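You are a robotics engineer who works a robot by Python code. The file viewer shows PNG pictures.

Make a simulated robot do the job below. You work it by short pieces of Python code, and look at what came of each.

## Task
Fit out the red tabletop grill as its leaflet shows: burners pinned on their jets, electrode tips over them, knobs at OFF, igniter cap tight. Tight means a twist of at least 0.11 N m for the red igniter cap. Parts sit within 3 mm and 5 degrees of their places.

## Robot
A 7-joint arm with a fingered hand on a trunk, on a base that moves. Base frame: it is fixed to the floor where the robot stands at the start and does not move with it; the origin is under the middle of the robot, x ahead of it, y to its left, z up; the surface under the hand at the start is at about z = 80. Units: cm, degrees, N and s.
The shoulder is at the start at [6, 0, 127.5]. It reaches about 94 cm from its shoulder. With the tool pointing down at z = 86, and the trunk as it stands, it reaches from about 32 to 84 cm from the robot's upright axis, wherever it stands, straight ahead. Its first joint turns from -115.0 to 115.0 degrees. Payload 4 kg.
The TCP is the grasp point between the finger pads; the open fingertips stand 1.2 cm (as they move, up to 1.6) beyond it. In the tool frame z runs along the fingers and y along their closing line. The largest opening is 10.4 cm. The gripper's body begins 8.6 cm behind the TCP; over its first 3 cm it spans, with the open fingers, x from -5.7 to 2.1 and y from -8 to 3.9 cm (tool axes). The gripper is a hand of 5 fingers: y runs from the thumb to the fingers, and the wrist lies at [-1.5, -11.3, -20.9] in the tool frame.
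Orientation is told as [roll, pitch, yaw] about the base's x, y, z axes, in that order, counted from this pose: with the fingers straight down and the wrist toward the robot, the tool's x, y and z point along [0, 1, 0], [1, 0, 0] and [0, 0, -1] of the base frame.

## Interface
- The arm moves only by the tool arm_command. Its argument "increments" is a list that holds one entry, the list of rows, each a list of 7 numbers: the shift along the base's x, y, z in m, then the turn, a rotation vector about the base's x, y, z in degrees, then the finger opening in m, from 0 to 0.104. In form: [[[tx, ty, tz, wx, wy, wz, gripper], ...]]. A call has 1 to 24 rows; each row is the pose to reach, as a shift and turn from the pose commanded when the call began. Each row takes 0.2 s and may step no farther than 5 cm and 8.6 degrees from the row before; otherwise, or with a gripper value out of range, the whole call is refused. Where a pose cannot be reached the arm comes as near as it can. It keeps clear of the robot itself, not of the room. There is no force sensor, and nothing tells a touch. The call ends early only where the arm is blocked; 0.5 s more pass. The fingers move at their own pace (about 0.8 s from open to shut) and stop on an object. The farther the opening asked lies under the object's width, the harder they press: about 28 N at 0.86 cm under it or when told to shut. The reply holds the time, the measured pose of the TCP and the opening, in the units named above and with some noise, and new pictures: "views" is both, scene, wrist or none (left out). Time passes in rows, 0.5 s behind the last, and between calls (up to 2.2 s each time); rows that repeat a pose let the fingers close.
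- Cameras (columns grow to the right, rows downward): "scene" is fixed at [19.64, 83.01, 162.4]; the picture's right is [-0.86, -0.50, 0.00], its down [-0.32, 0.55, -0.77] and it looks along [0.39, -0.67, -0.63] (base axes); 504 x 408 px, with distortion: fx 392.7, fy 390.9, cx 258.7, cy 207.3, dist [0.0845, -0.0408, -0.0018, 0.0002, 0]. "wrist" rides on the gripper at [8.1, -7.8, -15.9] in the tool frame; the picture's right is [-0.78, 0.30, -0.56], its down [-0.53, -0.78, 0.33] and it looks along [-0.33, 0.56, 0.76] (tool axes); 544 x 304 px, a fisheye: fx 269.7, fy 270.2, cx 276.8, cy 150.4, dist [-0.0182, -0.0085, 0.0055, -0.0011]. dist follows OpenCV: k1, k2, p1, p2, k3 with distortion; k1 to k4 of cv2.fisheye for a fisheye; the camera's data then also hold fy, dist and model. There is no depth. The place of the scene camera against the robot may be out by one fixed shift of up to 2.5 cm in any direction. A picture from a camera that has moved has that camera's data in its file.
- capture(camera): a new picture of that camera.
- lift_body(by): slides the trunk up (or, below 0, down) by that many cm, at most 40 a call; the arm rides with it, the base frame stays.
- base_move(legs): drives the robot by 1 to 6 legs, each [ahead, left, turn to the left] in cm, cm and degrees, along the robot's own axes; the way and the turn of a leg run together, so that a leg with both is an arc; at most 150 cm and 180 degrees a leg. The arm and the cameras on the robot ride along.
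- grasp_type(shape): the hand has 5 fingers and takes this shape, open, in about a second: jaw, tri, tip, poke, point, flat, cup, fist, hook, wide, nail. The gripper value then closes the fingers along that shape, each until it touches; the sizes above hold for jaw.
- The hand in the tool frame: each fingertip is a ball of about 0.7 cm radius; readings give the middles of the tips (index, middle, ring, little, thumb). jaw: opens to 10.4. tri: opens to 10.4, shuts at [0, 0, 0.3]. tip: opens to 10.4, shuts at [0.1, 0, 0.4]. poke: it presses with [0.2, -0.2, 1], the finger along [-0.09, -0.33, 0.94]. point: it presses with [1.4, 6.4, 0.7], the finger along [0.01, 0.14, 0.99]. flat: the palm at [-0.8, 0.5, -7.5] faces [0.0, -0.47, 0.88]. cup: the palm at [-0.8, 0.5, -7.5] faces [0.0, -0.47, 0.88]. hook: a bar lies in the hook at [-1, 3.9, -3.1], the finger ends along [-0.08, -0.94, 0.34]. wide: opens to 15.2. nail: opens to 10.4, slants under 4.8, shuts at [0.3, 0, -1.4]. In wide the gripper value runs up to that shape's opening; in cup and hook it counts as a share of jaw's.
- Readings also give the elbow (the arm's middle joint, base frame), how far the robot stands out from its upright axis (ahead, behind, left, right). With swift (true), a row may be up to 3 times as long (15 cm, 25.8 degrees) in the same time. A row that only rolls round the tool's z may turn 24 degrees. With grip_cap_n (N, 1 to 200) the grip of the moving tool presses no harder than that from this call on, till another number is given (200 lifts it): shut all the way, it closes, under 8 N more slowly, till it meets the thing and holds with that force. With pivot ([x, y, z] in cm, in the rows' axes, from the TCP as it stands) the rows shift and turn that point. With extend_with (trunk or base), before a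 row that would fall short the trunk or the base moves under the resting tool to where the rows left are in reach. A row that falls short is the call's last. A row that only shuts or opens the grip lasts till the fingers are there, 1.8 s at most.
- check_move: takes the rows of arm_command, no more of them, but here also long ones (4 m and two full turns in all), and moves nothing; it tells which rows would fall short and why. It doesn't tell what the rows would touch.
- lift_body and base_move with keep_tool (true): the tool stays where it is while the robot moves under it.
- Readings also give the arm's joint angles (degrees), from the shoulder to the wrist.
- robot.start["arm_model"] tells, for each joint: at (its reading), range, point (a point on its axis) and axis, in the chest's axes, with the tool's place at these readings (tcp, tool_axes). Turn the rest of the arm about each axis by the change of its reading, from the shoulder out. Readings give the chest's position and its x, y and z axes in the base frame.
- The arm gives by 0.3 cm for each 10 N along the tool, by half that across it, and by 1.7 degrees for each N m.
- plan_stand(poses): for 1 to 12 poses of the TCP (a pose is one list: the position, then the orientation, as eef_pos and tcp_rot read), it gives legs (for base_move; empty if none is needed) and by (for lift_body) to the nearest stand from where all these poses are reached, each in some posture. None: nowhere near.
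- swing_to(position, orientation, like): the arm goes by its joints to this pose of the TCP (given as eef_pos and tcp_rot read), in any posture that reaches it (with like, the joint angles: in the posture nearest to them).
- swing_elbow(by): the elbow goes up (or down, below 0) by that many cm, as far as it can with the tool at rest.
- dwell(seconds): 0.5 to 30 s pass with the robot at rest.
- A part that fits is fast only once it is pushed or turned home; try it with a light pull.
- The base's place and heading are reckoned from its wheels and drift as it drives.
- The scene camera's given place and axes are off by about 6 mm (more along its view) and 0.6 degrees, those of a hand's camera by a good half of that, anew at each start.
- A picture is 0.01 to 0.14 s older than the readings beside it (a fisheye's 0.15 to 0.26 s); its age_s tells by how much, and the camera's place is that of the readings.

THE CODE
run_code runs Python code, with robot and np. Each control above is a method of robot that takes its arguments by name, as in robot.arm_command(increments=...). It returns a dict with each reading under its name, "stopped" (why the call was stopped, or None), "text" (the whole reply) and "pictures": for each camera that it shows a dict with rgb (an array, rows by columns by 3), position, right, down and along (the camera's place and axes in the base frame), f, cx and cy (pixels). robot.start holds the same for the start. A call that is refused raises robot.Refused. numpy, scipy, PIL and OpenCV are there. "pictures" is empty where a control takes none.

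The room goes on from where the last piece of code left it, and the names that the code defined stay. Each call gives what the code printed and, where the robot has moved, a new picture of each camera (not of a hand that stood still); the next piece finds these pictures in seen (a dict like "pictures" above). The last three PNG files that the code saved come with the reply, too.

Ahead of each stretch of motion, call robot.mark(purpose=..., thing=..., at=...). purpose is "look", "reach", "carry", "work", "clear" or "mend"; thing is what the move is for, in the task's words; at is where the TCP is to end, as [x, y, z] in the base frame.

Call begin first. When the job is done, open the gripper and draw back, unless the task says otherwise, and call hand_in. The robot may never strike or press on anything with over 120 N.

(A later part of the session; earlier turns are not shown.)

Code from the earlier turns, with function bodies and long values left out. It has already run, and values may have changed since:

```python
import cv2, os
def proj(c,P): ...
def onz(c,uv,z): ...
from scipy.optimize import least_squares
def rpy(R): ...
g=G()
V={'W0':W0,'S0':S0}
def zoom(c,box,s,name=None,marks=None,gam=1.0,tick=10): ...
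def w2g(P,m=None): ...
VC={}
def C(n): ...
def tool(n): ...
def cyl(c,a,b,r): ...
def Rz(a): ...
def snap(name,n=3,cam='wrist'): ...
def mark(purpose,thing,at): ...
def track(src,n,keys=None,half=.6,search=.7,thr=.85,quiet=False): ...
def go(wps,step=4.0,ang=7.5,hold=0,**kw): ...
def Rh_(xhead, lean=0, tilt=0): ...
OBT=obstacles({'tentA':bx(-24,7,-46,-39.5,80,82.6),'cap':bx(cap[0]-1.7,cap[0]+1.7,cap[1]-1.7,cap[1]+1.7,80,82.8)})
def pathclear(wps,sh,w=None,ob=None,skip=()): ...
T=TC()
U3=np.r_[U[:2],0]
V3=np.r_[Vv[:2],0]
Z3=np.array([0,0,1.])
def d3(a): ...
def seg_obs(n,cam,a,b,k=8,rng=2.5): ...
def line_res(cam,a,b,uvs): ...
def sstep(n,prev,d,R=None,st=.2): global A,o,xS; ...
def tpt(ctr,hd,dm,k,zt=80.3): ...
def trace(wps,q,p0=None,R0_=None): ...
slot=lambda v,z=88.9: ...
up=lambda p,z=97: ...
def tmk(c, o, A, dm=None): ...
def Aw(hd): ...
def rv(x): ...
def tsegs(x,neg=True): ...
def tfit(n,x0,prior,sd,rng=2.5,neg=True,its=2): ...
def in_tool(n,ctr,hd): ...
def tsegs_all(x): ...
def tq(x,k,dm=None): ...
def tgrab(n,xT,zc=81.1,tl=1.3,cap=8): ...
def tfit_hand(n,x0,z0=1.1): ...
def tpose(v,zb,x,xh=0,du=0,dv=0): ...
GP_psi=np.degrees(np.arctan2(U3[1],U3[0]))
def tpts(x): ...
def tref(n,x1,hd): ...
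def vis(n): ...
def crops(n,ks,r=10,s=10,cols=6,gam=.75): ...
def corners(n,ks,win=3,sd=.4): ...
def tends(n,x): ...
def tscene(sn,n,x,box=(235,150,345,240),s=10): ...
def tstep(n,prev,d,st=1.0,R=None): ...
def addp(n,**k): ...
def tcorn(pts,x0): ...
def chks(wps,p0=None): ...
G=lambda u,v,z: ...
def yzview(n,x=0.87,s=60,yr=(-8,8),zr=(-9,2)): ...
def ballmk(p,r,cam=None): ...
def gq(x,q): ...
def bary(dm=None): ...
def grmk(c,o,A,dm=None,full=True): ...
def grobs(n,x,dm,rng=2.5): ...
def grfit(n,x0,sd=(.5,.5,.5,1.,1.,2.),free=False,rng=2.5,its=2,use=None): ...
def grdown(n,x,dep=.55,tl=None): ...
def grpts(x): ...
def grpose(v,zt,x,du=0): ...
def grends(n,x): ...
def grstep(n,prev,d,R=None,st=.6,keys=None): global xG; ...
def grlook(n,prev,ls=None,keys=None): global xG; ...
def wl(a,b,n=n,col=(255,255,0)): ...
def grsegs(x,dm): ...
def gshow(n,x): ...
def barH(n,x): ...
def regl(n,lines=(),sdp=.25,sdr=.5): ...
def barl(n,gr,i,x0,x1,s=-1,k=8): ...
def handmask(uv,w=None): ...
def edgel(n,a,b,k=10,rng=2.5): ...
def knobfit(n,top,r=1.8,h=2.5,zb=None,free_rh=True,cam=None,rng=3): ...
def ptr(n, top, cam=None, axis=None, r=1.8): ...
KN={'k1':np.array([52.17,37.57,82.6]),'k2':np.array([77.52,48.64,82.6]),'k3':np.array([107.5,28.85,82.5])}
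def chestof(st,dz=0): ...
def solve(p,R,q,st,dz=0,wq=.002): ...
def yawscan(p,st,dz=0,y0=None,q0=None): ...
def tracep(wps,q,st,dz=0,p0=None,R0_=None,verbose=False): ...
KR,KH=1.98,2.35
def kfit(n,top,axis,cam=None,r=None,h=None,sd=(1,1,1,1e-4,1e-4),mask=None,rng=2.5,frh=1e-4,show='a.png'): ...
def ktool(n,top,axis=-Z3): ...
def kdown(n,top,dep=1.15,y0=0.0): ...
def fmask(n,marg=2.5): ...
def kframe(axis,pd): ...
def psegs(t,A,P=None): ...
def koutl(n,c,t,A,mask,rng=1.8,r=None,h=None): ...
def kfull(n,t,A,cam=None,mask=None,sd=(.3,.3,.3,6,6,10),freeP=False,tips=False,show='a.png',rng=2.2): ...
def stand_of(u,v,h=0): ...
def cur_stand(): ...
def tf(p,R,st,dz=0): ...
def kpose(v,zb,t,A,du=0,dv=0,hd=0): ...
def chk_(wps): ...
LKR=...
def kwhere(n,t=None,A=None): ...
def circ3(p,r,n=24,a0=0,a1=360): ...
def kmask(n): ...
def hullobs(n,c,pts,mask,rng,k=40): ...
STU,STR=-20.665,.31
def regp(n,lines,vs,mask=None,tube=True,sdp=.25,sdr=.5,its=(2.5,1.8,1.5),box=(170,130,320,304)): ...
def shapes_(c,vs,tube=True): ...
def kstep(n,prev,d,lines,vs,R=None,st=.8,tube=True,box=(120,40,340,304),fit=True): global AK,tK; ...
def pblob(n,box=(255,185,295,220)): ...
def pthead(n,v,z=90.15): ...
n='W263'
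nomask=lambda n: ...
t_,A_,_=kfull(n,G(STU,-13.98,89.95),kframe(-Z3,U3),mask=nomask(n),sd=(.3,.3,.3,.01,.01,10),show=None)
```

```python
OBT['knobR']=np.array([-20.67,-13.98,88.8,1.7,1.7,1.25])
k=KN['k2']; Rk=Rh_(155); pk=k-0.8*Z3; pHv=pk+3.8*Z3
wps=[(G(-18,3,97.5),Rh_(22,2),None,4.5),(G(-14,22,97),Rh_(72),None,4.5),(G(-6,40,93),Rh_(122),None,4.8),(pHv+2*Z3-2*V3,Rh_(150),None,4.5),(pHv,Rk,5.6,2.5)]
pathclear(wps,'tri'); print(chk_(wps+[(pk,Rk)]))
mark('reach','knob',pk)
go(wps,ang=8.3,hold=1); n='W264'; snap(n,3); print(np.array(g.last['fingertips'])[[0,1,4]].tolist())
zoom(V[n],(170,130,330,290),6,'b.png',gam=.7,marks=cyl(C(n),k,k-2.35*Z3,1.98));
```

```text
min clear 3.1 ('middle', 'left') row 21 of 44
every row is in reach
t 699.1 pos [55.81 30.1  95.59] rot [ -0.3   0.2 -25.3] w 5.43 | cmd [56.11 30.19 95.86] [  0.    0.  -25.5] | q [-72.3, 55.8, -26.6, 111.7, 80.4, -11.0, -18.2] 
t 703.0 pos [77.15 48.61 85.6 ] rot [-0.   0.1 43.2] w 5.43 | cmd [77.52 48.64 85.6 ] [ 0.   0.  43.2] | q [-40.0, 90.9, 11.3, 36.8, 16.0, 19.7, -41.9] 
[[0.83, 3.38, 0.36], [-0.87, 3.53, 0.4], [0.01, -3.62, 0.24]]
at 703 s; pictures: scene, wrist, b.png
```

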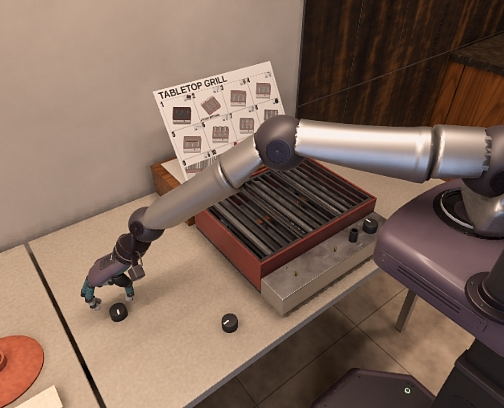

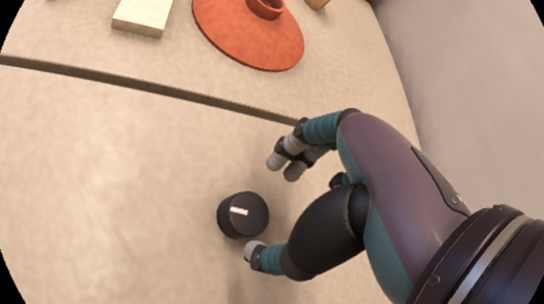

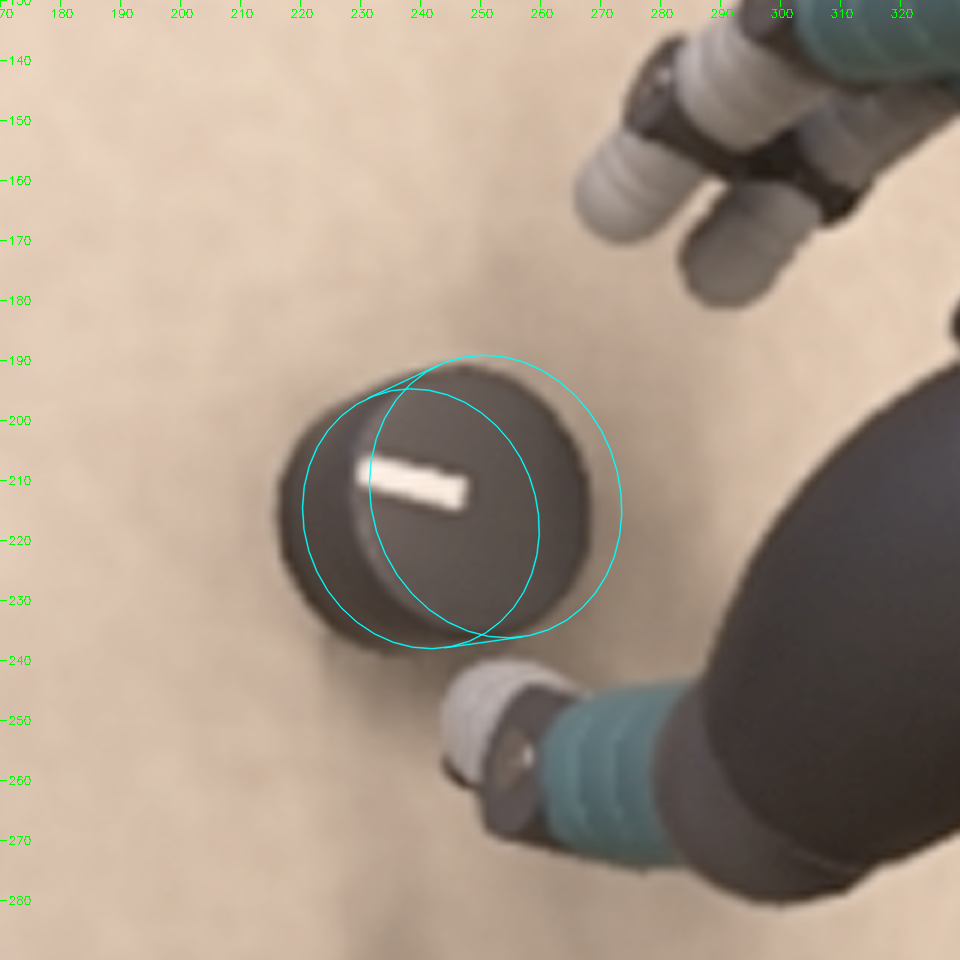

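```python
t0=onz(C(n),(248,213.3),82.5); t_,A_,_=kfull(n,t0,kframe(-Z3,d3(148.4)),mask=fmask(n,1),sd=(.5,.5,.5,.01,.01,10),show=None); print(np.degrees(np.arctan2(A_[1,0],A_[0,0])))
pg=kdown(n,t_,y0=-.05)
go([(pg+2.0*Z3,None,None,1.8),(pg,None,None,.9)],hold=1); n='W265'; snap(n,2)
t2,A2,_=kfull(n,t_,A_,mask=fmask(n,1),sd=(.5,.5,.5,.01,.01,10)); p,R=tool(n); e=R.T@(t2-1.15*Z3-p); print('axis point at tip level',e)
```

```text
W264 top [77.11 48.71 82.48] bot [77.11 48.71 80.13] axis [-0.  0. -1.] dx [ 0.04 -0.02 -0.02 -0.    0.    0.27] P [0.29 1.76 0.18 0.22] rms 0.83 90
148.13366924030706
t 704.6 pos [77.2  48.57 81.67] rot [ 0.1  0.2 43.2] w 5.43 | cmd [77.33 48.64 81.56] [ 0.   0.  43.2] | q [-40.6, 98.2, 11.8, 28.7, 15.7, 20.7, -42.4] 
W265 top [76.91 48.67 82.41] bot [76.91 48.67 80.06] axis [-0.  0. -1.] dx [-0.2  -0.05 -0.07 -0.    0.    0.78] P [0.29 1.76 0.18 0.22] rms 0.82 66
axis point at tip level [ 0.104 -0.306  0.418]
at 705 s; pictures: scene, wrist, a.png
```

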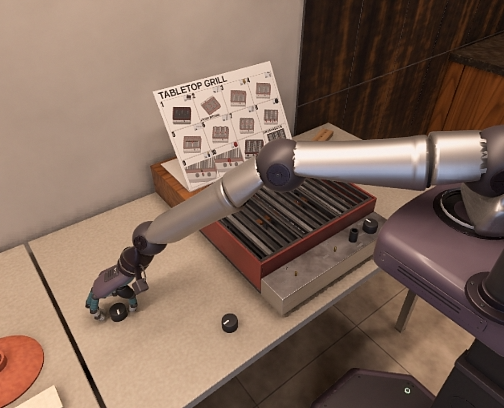

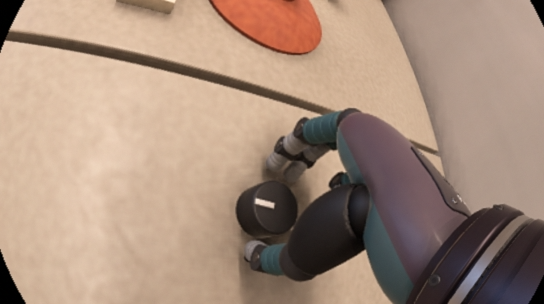

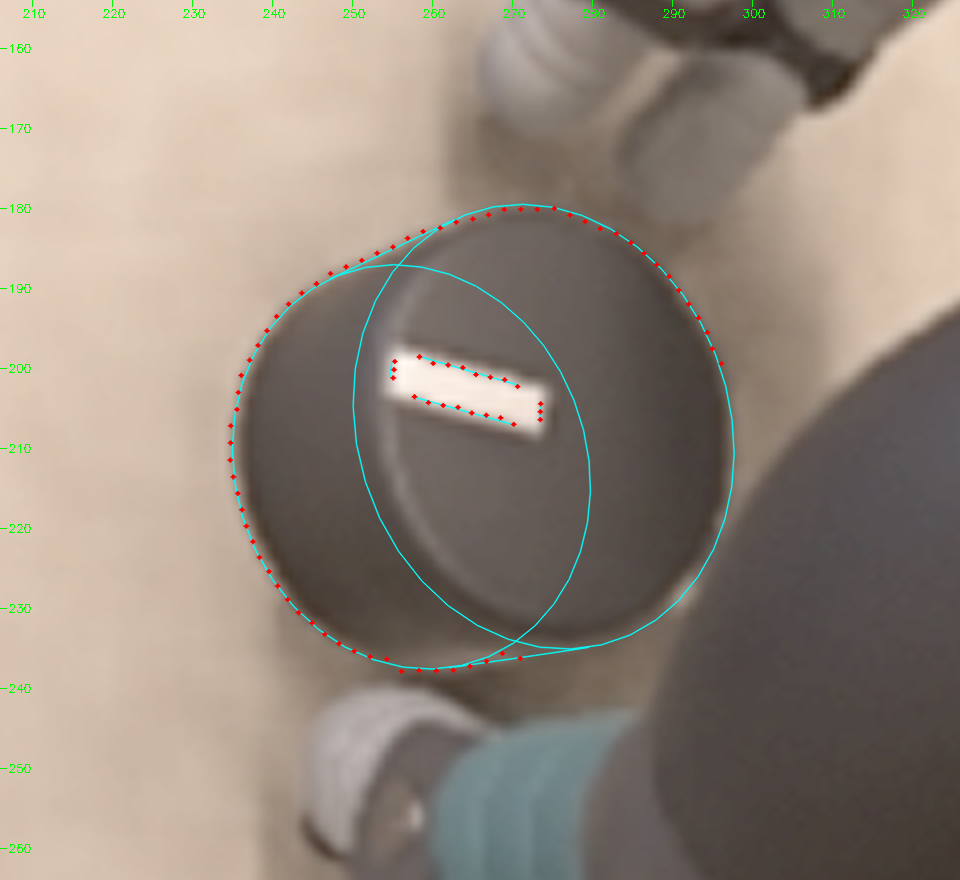

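```python
go([(g.p+g.R@np.array([.08,-.22,0]),None,0)],hold=3,grip_cap_n=15); ft=np.array(g.last['fingertips'])[[0,1,4]]; print(ft.tolist())
assert 4.2<ft[0,1]-ft[2,1]<4.9
AK=R.T@A2; tK=np.array([0.02,-.05,.42-1.15])
pw,Rw=kpose(0,92.0,tK,AK); dp=np.array([-.03,-.35,.1]); pc=pw+dp; print(w2g(pc),rpy(Rw))
mark('carry','knob',G(-20.67,0,89))
wps=[(g.p+1.5*Z3,None,None,1.2),(g.p+6*Z3-3*V3-1*U3,Rh_(148),None,3.5),(G(-8,38,94),Rh_(112),None,4.5),(G(-15,20,97),Rh_(58),None,4.5),(G(-19.5,5,97),Rh_(8),None,4.5),(pc+1.3*Z3,Rw,None,3),(pc,Rw,None,1.3)]
pathclear(wps,'tri',3.2); print(chk_(wps))
go(wps,ang=8.3,hold=1); n='W266'; snap(n,3); print(np.array(g.last['fingertips'])[[0,1,4]].tolist())
tK,AK,_=kfull(n,tK,AK,cam=T,mask=fmask(n,.5),tips=True); VC[n]=VC['W263'].copy(); vis(n)
zoom(V[n],(140,0,340,304),4,'b.png',gam=.7,marks=[cv2.convexHull(p_.astype(np.float32))[:,0] for p_ in shapes_(C(n),[0]).values()]);
```

```text
t 706.7 pos [77.02 48.6  81.43] rot [-0.   0.1 43.2] w 3.21 | cmd [77.12 48.55 81.56] [ 0.   0.  43.2] | q [-40.5, 97.8, 12.0, 29.6, 15.7, 20.2, -42.7] 
[[0.87, 2.29, 0.41], [-0.95, 2.25, 0.42], [-0.04, -2.51, 0.3]]
[-20.6    -0.378  93.72 ] [  -0.076    0.091 -125.949]
min clear 0.91 ('index', 'table') row 0 of 49
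Traceback (most recent call last):
  File "code409", line 7, in <module>
    pathclear(wps,'tri',3.2); print(chk_(wps))
                                    ~~~~^^^^^
  File "code394", line 9, in chk_
    rs=[(np.array(w_[0],float),w_[1],5) for w_ in wps]; r=robot.check_move(increments=enc(rs,g.p,g.R)); return r['text'].split('\n')[0][:260]
                                                                                      ~~~^^^^^^^^^^^^
  File "code27", line 11, in enc
    return [[[float(a) for a in np.r_[A@(q-p)/100,A@Rot.from_matrix(Q@R.T).as_rotvec(degrees=True),min(0.104 if g.last.get('shape')!='wide' else .152,max(0,w/100))]] for q,Q,w in rs]]
                                                                    ~^~~~
ValueError: matmul: Input operand 0 does not have enough dimensions (has 0, gufunc core with signature (n?,k),(k,m?)->(n?,m?) requires 1)
at 707 s; pictures: scene, wrist
```

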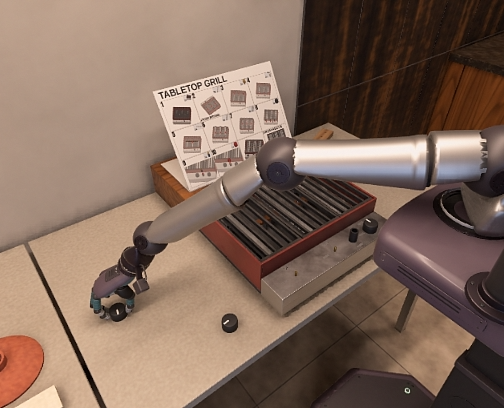

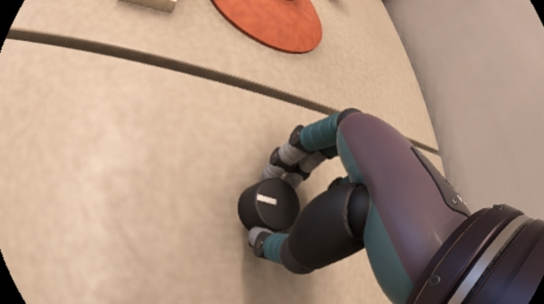

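```python
n='W265b'; snap(n,2); tK,AK,_=kfull(n,tK,AK,cam=T,mask=fmask(n,.5),tips=True,show=None)
pw,Rw=kpose(0,92.0,tK,AK); pc=pw+dp; print(w2g(pc),rpy(Rw))
wps=[(g.p+1.5*Z3,g.R,None,1.2),(g.p+6*Z3-3*V3-1*U3,Rh_(148),None,3.5),(G(-8,38,94),Rh_(112),None,4.5),(G(-15,20,97),Rh_(58),None,4.5),(G(-19.5,5,97),Rh_(8),None,4.5),(pc+1.3*Z3,Rw,None,3),(pc,Rw,None,1.3)]
r=chk_(wps); print(r); assert 'every' in r
go(wps,ang=8.3,hold=1); n='W266'; snap(n,3); print(np.array(g.last['fingertips'])[[0,1,4]].tolist())
tK,AK,_=kfull(n,tK,AK,cam=T,mask=fmask(n,.5),tips=True); VC[n]=VC['W263'].copy(); vis(n)
zoom(V[n],(140,0,340,304),4,'b.png',gam=.7,marks=[cv2.convexHull(p_.astype(np.float32))[:,0] for p_ in shapes_(C(n),[0]).values()]);
```

```text
W265b top [ 0.11 -0.05 -0.84] bot [ 0.09 -0.08  1.51] axis [-0.01  -0.011  1.   ] dx [ 0.08 -0.02 -0.11  0.84 -0.46  0.56] P [0.29 1.76 0.18 0.22] rms 0.4 36
[-20.68   -0.373  93.611] [   0.571   -0.613 -125.392]
every row is in reach
t 711.1 pos [52.27 26.88 96.49] rot [  0.1   0.3 -46.1] w 3.08 | cmd [52.29 26.79 96.57] [  0.    0.  -46.1] | q [-101.0, 77.5, -60.8, 114.6, 69.3, 23.9, 30.7] 
t 714.2 pos [37.5   8.09 93.54] rot [   0.4   -0.6 -125.1] w 3.08 | cmd [37.55  7.98 93.61] [   0.6   -0.6 -125.4] | q [-84.8, 92.4, -63.7, 121.8, 66.7, 57.0, 81.9] 
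[[0.87, 2.29, 0.41], [-0.88, 2.06, 0.4], [0.01, -2.51, 0.37]]
W266 top [ 0.06 -0.07 -0.86] bot [ 0.05 -0.12  1.49] axis [-0.003 -0.02   1.   ] dx [-0.04 -0.03 -0.02  0.44  0.49 -0.05] P [0.29 1.76 0.18 0.22] rms 0.74 36
sockM [151.1 160.9]; stemM [245.8 214.4]; fMl [113.2 202.3]; fMr [124.1 166.9]; padR [30.  21.2]; sockR [190.2  58.9]; stemR [266.1  88.5]; fRl [160.8  76.3]; rRl [46.4 30.4]; fRr [171.2  55.3]; rRr [62.4 12.1]; pegR [47.3 66.1]; rimFR [256.8   9.7]; panFR [290.5  64.7]; panBR [237.2  36. ]; tube [268.7 135.1]; gFL3 [159.8 290. ]; gFM0 [161.6 278.7]; gFM1 [167.2 246.5]; gFM2 [194.  135.7]; gFM3 [201.1 112.1]; gFR0 [203.6 104.4]; gFR1 [210.2  84.2]; gFR2 [231.2  27.2]; gFR3 [235.6  16.1];
at 714 s; pictures: scene, wrist, a.png, b.png
```

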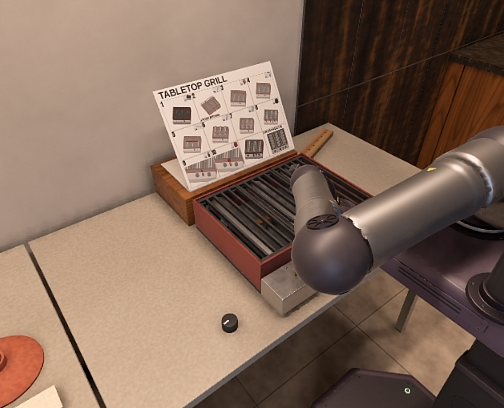

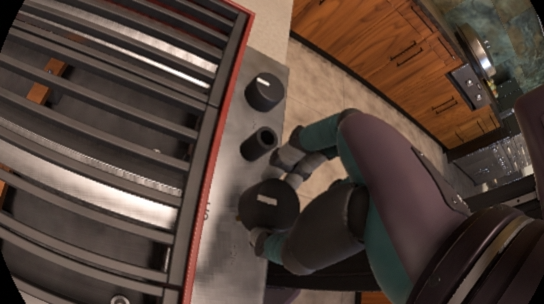

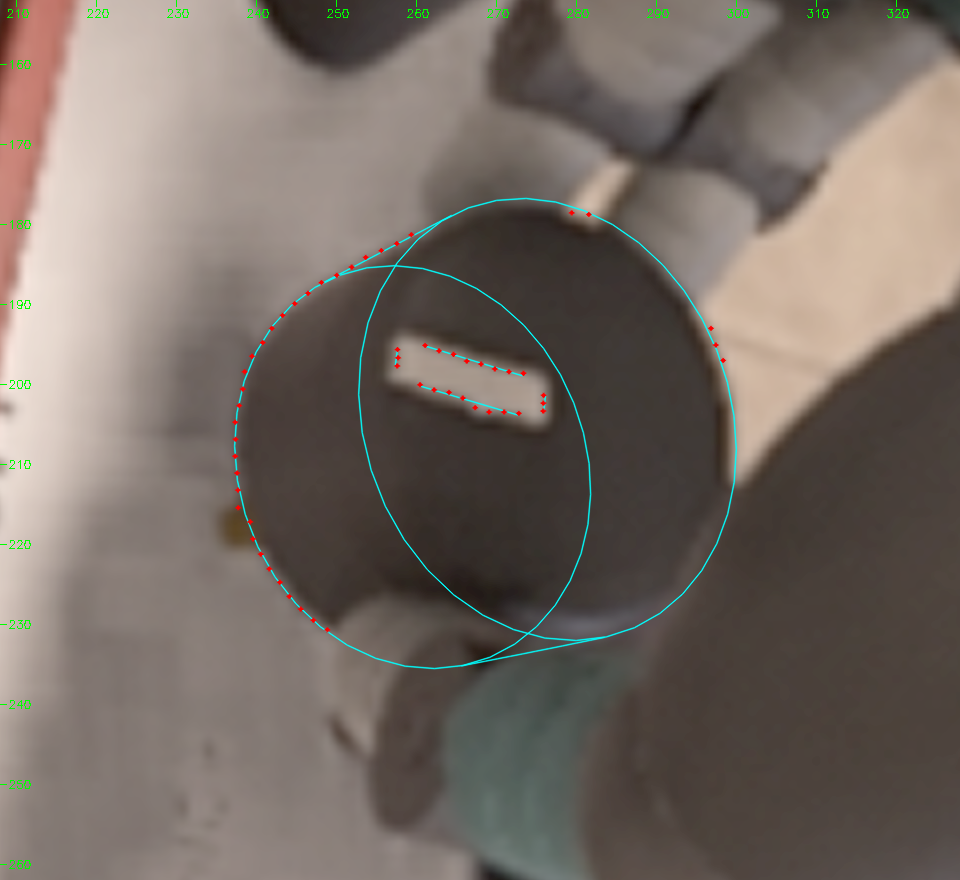

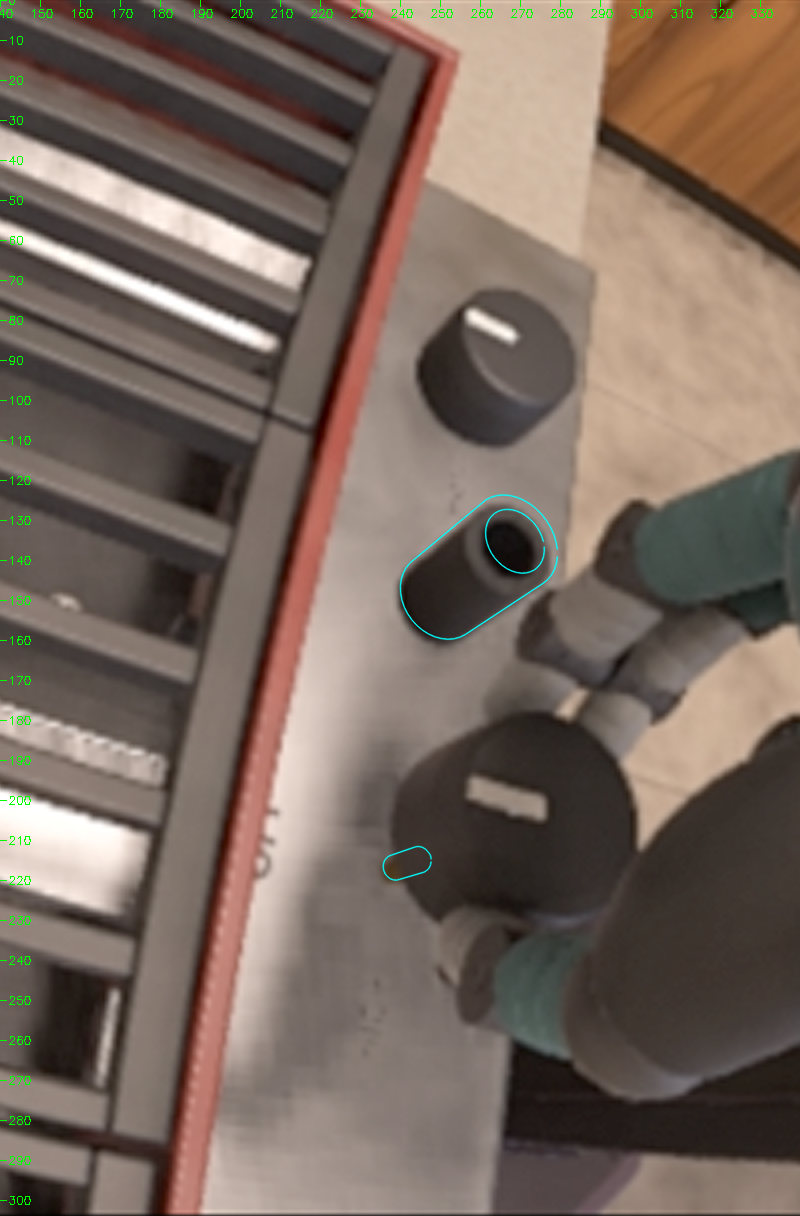

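```python
LKM=[(G(-15.3,-21.5,92.5),G(-10,-21.5,92.5),5),(G(-16.05,-20,92.5),G(-16.05,8,92.5),20),(G(-24.33,-20.5,87.58),G(-24.33,8,87.58),20),(G(-19.5,-21.5,87.58),G(-23.6,-21.5,87.58),5)]
addp(n,rimFR=(255,13.3,.8),panFR=(289,68.3,.8),tube=(267,136.9,.6))
regp(n,LKM,[0],its=(1.8,1.5),box=(140,0,340,304)); b,tl,hd=kwhere(n)
```

```text
W266 reg [-0.38  0.16 -0.28  0.05  0.04  0.01] [[0.7, -0.3], [-0.0, -1.0], [0.3, 0.3]] [(2, 0.0, 0.0), (19, -0.1, 0.3), (7, -0.8, 0.4), (5, 0.1, 0.1), (5, 0.0, 0.2), (26, -0.2, 0.2), (28, -0.2, 0.1)] offs [-0.28 -0.32  0.01] [-0.19 -0.28 -0.24]
bottom [-20.46   0.11  92.11] axis-down leans to u,v [0.2 0.5] pointer 0.3
at 714 s; pictures: b.png
```

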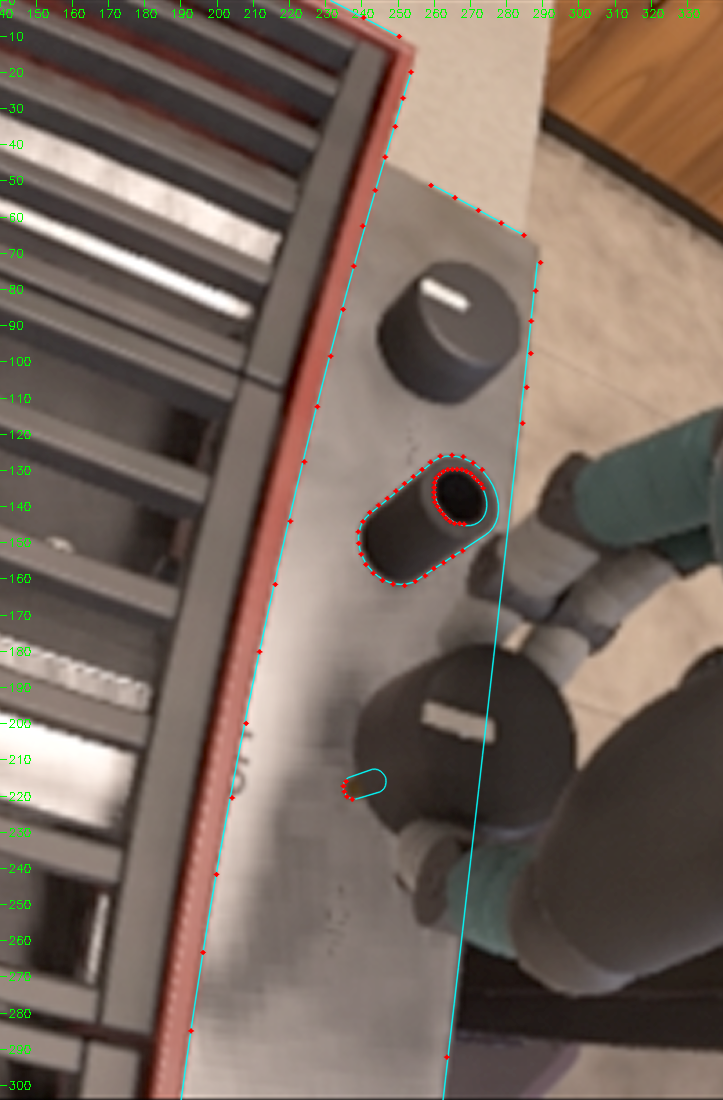

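```python
def kstep(n,prev,d,lines,vs,R=None,st=.8,tube=True,box=(140,0,340,304),fit=True):
    global tK,AK
    if d is not None: go([(g.p+d*np.array([1,1,.3]),R,None,st),(g.p+d,R,None,st)],hold=1)
    snap(n,2); VC[n]=VC[prev].copy(); print(np.array(g.last['fingertips'])[[0,1,4]].tolist())
    if fit: tK,AK,_=kfull(n,tK,AK,cam=T,mask=fmask(n,.5),tips=True,sd=(.1,.1,.15,2,2,4))
    track(prev,n,['rimFR','tube','panFR'],thr=.8)
    regp(n,lines,vs,tube=tube,box=box,its=(2.2,1.8,1.5)); return kwhere(n)
b,tl,hd=kstep('W267','W266',-0.2*U3-0.11*V3-2.7*Z3,LKM,[],R=rv(-.4*U3)@g.R,st=1.0)
```

```text
t 715.5 pos [37.26  7.95 90.88] rot [   0.7   -0.9 -125. ] w 3.08 | cmd [37.33  7.95 90.91] [   0.7   -1.  -125.4] | q [-84.4, 94.7, -59.8, 119.9, 69.1, 54.6, 83.9] 
[[0.83, 2.13, 0.4], [-0.88, 2.06, 0.4], [0.01, -2.51, 0.37]]
W267 top [ 0.06 -0.09 -0.88] bot [ 0.07 -0.12  1.47] axis [ 0.001 -0.015  1.   ] dx [ 0.01 -0.01 -0.03 -0.33  0.18  0.11] P [0.29 1.76 0.18 0.22] rms 0.7 32
tracked {'panFR': 0.97, 'tube': 0.96}
W267 reg [-0.37  0.09 -0.26 -0.06  0.09  0.07] [[0.1, -1.4], [0.1, 0.3]] [None, (18, -0.1, 0.4), (6, -0.6, 0.3), (5, 0.1, 0.1), (16, -0.2, 0.2), (23, -0.2, 0.1)] offs [-0.3  -0.36 -0.03] [-0.14  0.08 -0.14]
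bottom [-20.63   0.04  89.47] axis-down leans to u,v [ 0.7 -0.1] pointer 0.1
at 716 s; pictures: scene, wrist, a.png, b.png
```

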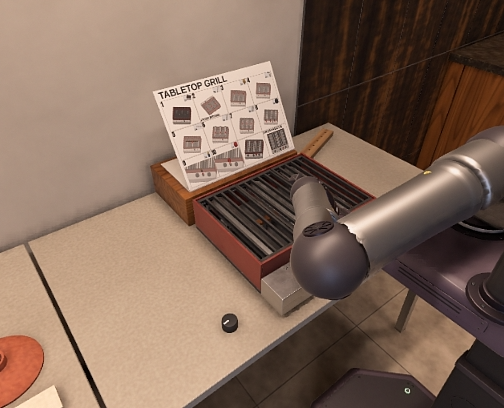

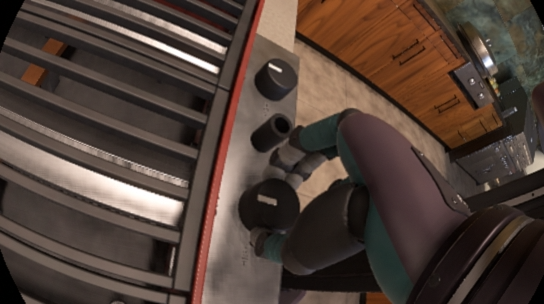

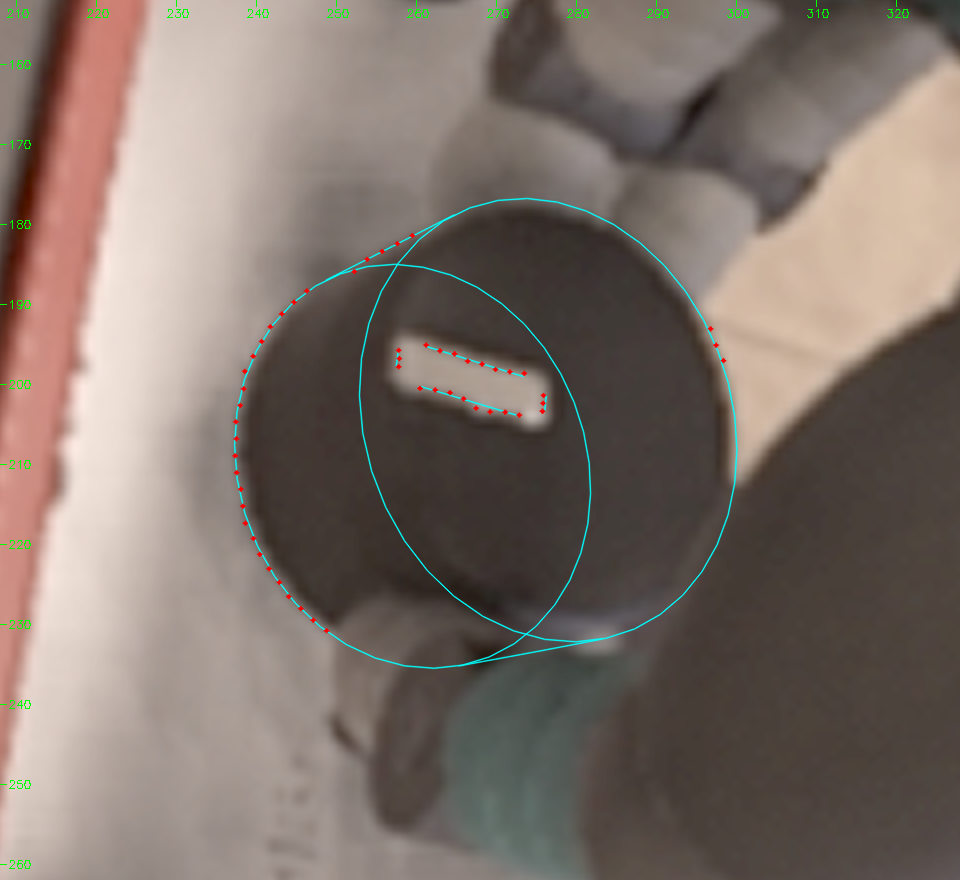

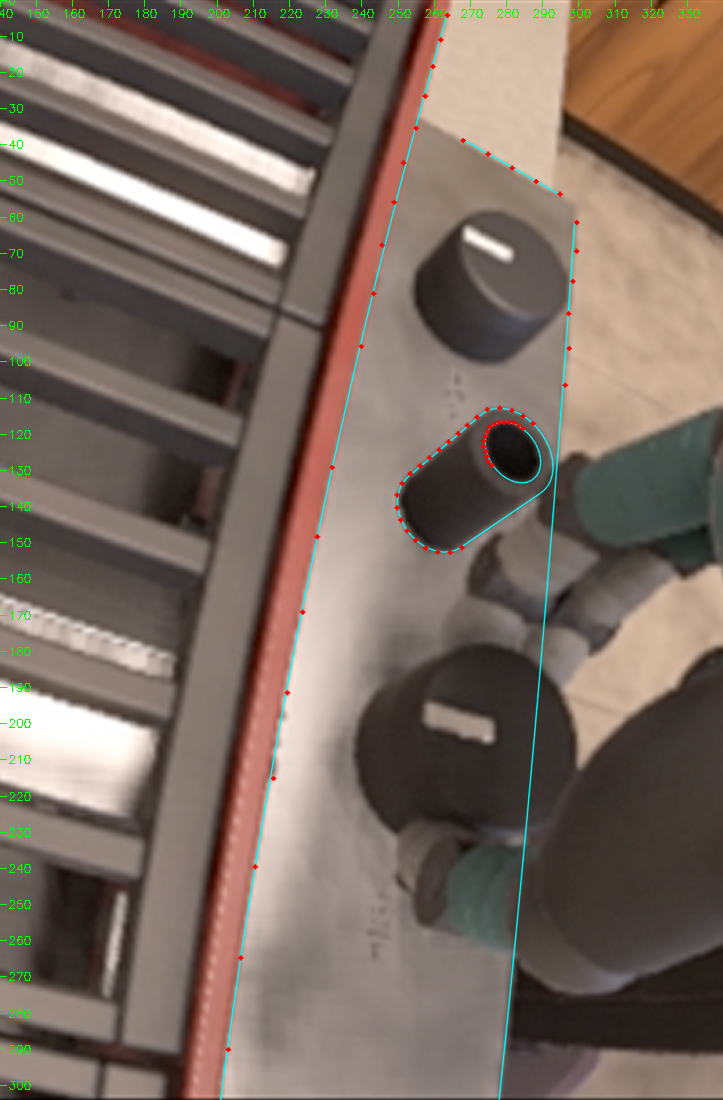

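```python
mark('work','knob',g.p-1.9*Z3)
z0=g.last['eef_pos'][2]-g.p[2]
go([(g.p-.03*U3-.03*V3-1.1*Z3,None,None,.3)],hold=0); d1=g.last['eef_pos'][2]-g.p[2]-z0; snap('W268',1); print('deficit',round(d1,2),pblob('W267'),pblob('W268'))
if d1<.13 and abs(pblob('W268')[0]-pblob('W267')[0])<1.5:
    go([(g.p-0.8*Z3,None,None,.3),(g.p-1.4*Z3,None,None,.3)],hold=1,grip_cap_n=22); print('deficit',g.last['eef_pos'][2]-g.p[2]-z0)
    b,tl,hd=kstep('W269','W267',None,LKM,[],fit=True); pthead('W269',0)
```

```text
t 716.9 pos [37.1   7.96 89.7 ] rot [   0.7   -0.9 -125. ] w 3.08 | cmd [37.29  7.93 89.81] [   0.7   -1.  -125.4] | q [-84.4, 96.7, -58.5, 118.9, 71.2, 54.3, 84.0] 
deficit -0.08 (np.float64(267.05), np.float64(199.7), np.float64(18.4)) (np.float64(266.99), np.float64(199.66), np.float64(17.3))
t 718.6 pos [37.27  7.89 89.01] rot [   1.1   -1.  -125.1] w 3.03 | cmd [37.29  7.93 88.41] [   0.7   -1.  -125.4] | q [-84.0, 97.2, -57.5, 118.1, 71.6, 53.4, 84.6] 
deficit 0.6300000000000097
[[0.79, 2.03, 0.28], [-0.88, 1.96, 0.32], [0.07, -2.51, 0.25]]
W269 top [ 0.06 -0.16 -0.96] bot [ 0.05 -0.19  1.39] axis [-0.002 -0.013  1.   ] dx [-0.01 -0.07 -0.08 -0.1  -0.2   0.54] P [0.29 1.76 0.18 0.22] rms 0.62 32
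tracked {'tube': 0.96}
W269 reg [-0.35  0.18 -0.23  0.03 -0.05  0.11] [[0.1, 0.3]] [None, (16, -0.2, 0.4), (7, -0.6, 0.3), (5, 0.1, 0.1), (15, -0.1, 0.2), (21, -0.2, 0.1)] offs [-0.24 -0.32 -0.58] [ 0.11  0.4  -0.19]
bottom [-20.69   0.02  87.6 ] axis-down leans to u,v [ 0.9 -0.3] pointer -0.4
W269 shift [-0.08  0.04] pointer -1.2
at 719 s; pictures: scene, wrist, b.png, a.png
```

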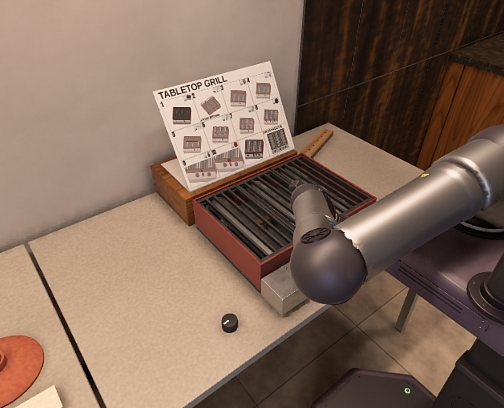

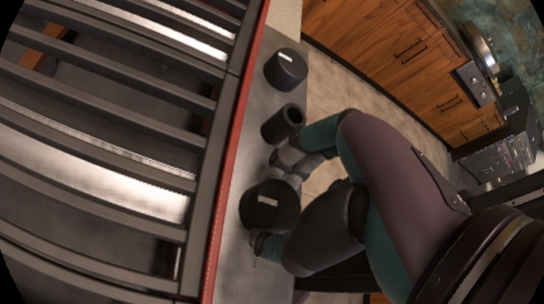

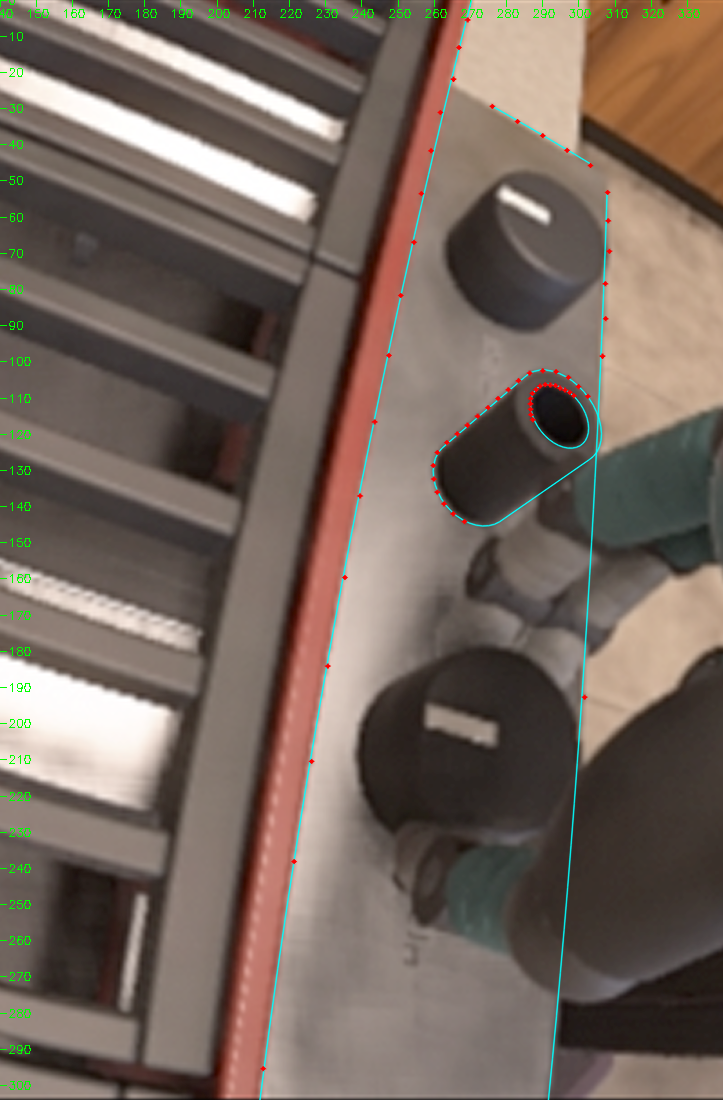

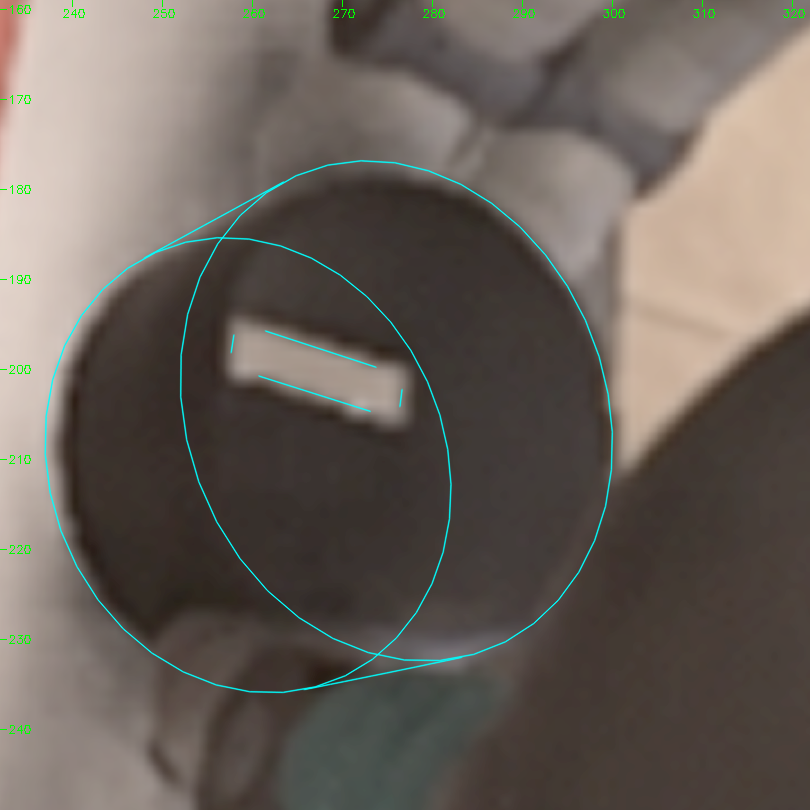

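```python
go([(np.r_[g.p[:2],89.42],None,None,.5)],hold=1); b,tl,hd=kstep('W270','W269',None,LKM,[],fit=True)
```

```text
t 719.8 pos [37.12  7.93 89.17] rot [   0.8   -0.9 -125. ] w 2.93 | cmd [37.29  7.93 89.42] [   0.7   -1.  -125.4] | q [-84.1, 96.8, -57.6, 118.4, 71.2, 53.5, 84.5] 
[[0.88, 2.14, 0.28], [-0.88, 1.96, 0.32], [0.07, -2.51, 0.25]]
W270 top [ 0.04 -0.14 -0.88] bot [ 0.05 -0.17  1.47] axis [ 0.005 -0.015  1.   ] dx [-0.01  0.02  0.08  0.01  0.42 -0.12] P [0.29 1.76 0.18 0.22] rms 0.65 34
tracked {'tube': 0.97}
W270 reg [-0.48  0.15 -0.15 -0.13  0.02 -0.03] [[0.1, 0.3]] [None, (17, -0.1, 0.3), (6, -0.5, 0.2), (5, 0.2, 0.4), (15, -0.0, 0.2), (20, -0.2, 0.1)] offs [-0.25 -0.32  0.31] [-0.14  0.04 -0.33]
bottom [-20.69   0.01  87.64] axis-down leans to u,v [ 0.9 -0.2] pointer -0.1
at 720 s; pictures: scene, wrist, a.png, b.png
```

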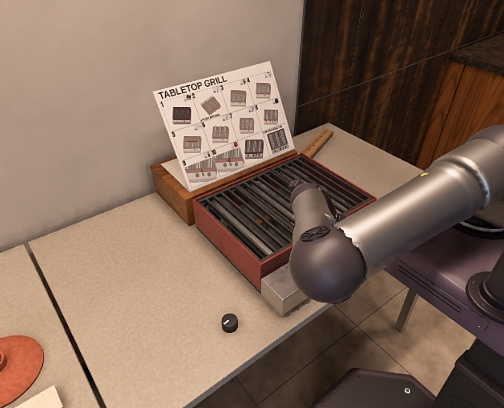

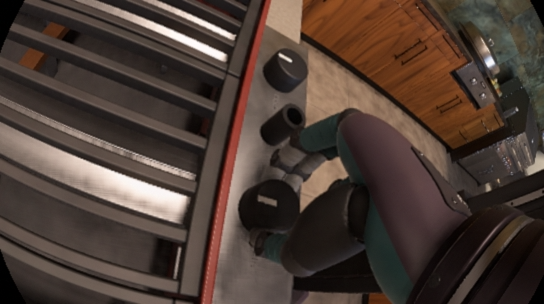

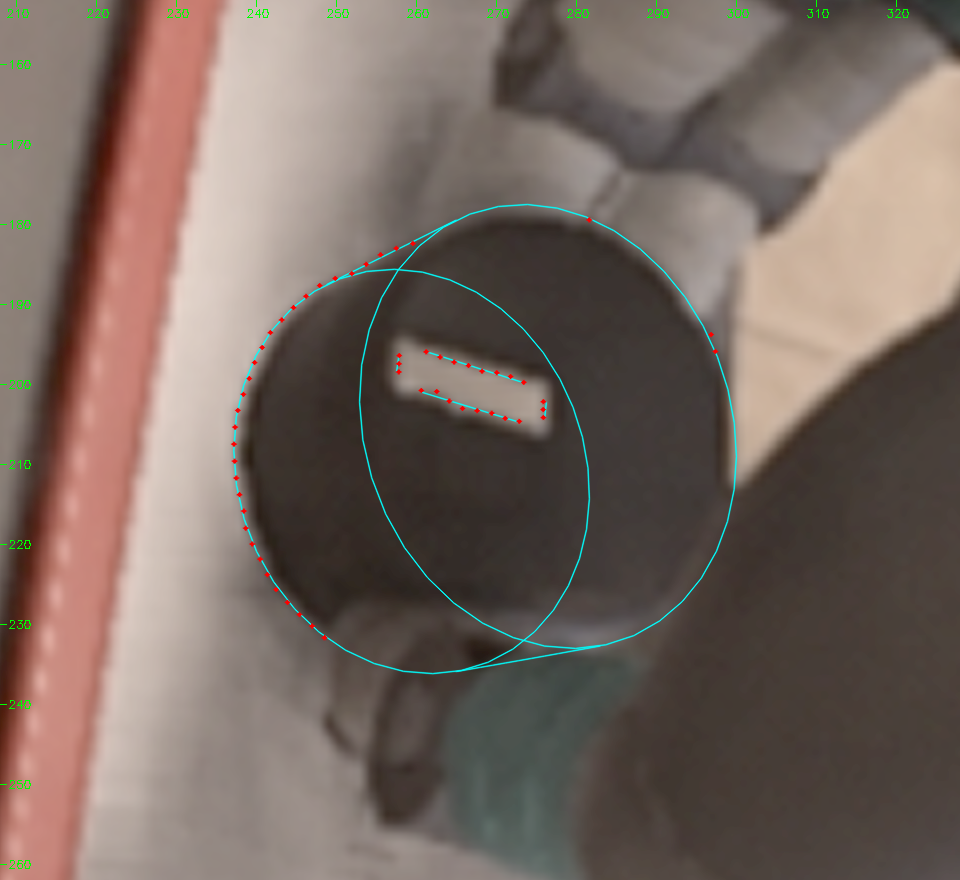

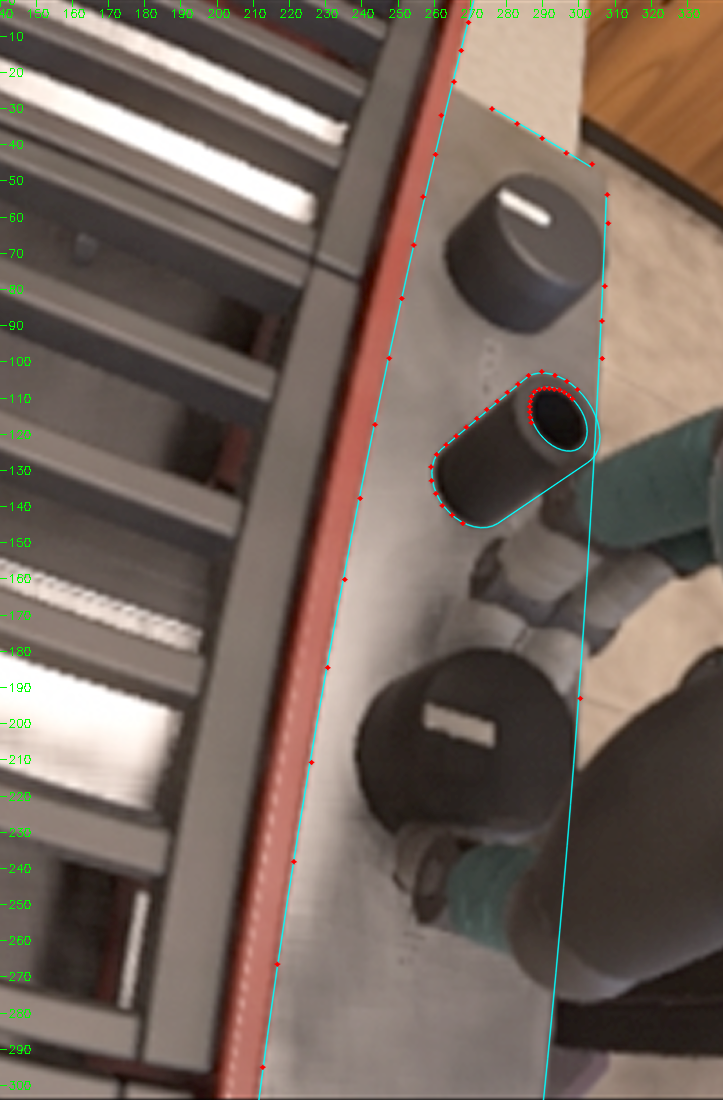

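```python
OBT['knobM']=np.array([-20.67,0,88.8,1.7,1.7,1.25])
mark('clear','knob',g.p+6*Z3)
go([(np.r_[g.p[:2],89.12],None,4.7)],hold=2,grip_cap_n=15); print(np.array(g.last['fingertips'])[[0,1,4]].tolist())
k=KN['k1']; Rk=Rh_(88); pk=k-0.8*Z3; pHv=pk+3.8*Z3
wps=[(g.p+2.2*Z3,g.R,None,1.2),(g.p+6.5*Z3+2*V3,Rh_(-8),5.5,3),(G(-20,15,96.5),Rh_(32),None,4.5),(G(-18.7,28,93),Rh_(75),None,4.5),(pHv+2*Z3-.5*V3,Rk,None,4),(pHv,Rk,5.5,2)]
pathclear(wps,'tri',skip=('knobM',)); r=chk_(wps+[(pk,Rk)]); print(r); assert 'every' in r
mark('reach','knob',pk)
go(wps,ang=8.3,hold=1); n='W271'; snap(n,3); print(np.array(g.last['fingertips'])[[0,1,4]].tolist())
zoom(V[n],(170,130,330,290),6,'b.png',gam=.7,marks=cyl(C(n),k,k-2.35*Z3,1.98));
```

```text
t 721.3 pos [37.12  7.94 89.13] rot [   0.9   -0.9 -125. ] w 4.79 | cmd [37.29  7.93 89.12] [   0.7   -1.  -125.4] | q [-84.0, 96.8, -57.6, 118.2, 71.2, 53.5, 84.6] 
[[0.82, 3.01, 0.41], [-0.9, 3.04, 0.39], [-0.11, -3.19, 0.36]]
min clear 0.49 ('index', 'tube') row 0 of 32
every row is in reach
t 726.8 pos [51.95 37.56 85.48] rot [ -0.1   0.3 -23.9] w 5.38 | cmd [52.17 37.57 85.6 ] [  0.    0.  -23.8] | q [-94.6, 79.9, -37.5, 102.1, 3.8, 0.0, 85.7] 
[[0.8, 3.36, 0.37], [-0.97, 3.43, 0.32], [0.06, -3.57, 0.28]]
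at 727 s; pictures: scene, wrist, b.png
```

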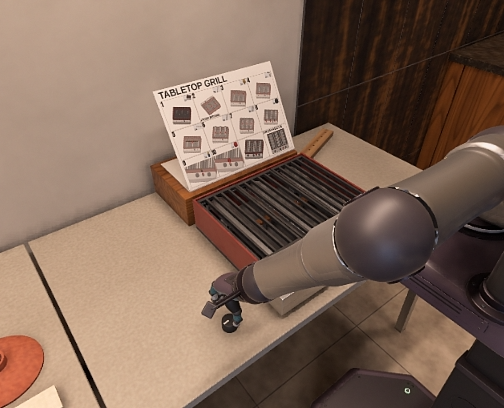

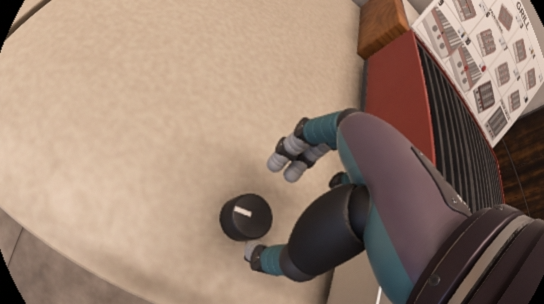

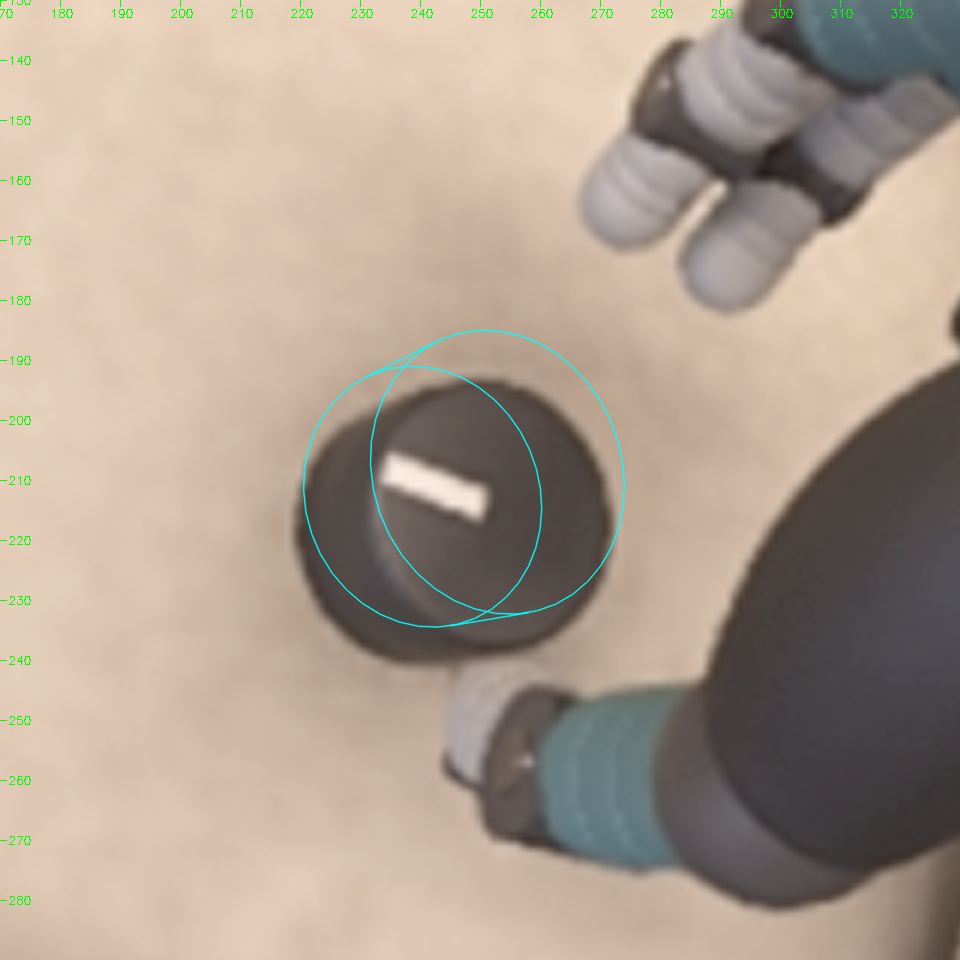

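```python
t0=onz(C(n),(251.5,215.5),82.5); t_,A_,_=kfull(n,t0,kframe(-Z3,d3(73.4)),mask=fmask(n,1),sd=(.5,.5,.5,.01,.01,10),show=None); print(np.degrees(np.arctan2(A_[1,0],A_[0,0])))
pg=kdown(n,t_,y0=-.05)
go([(pg+2.0*Z3,None,None,1.8),(pg,None,None,.9)],hold=1); n='W272'; snap(n,2)
t2,A2,_=kfull(n,t_,A_,mask=fmask(n,1),sd=(.5,.5,.5,.01,.01,10)); p,R=tool(n); e=R.T@(t2-1.15*Z3-p); print('axis point at tip level',e)
```

```text
W271 top [51.57 37.66 82.43] bot [51.57 37.66 80.08] axis [-0.  0. -1.] dx [-0.01 -0.07 -0.07  0.    0.    0.56] P [0.29 1.76 0.18 0.22] rms 0.63 86
72.84254534667978
t 728.4 pos [51.61 37.53 81.72] rot [ -0.1   0.3 -23.9] w 5.38 | cmd [51.9  37.51 81.69] [  0.    0.  -23.8] | q [-94.8, 86.1, -36.8, 98.0, 6.2, -0.8, 87.1] 
W272 top [51.68 37.75 82.35] bot [51.68 37.75 80.  ] axis [ 0.  0. -1.] dx [ 0.11  0.08 -0.08 -0.    0.   -0.87] P [0.29 1.76 0.18 0.22] rms 0.78 62
axis point at tip level [ 0.018 -0.019  0.457]
at 728 s; pictures: scene, wrist, a.png
```

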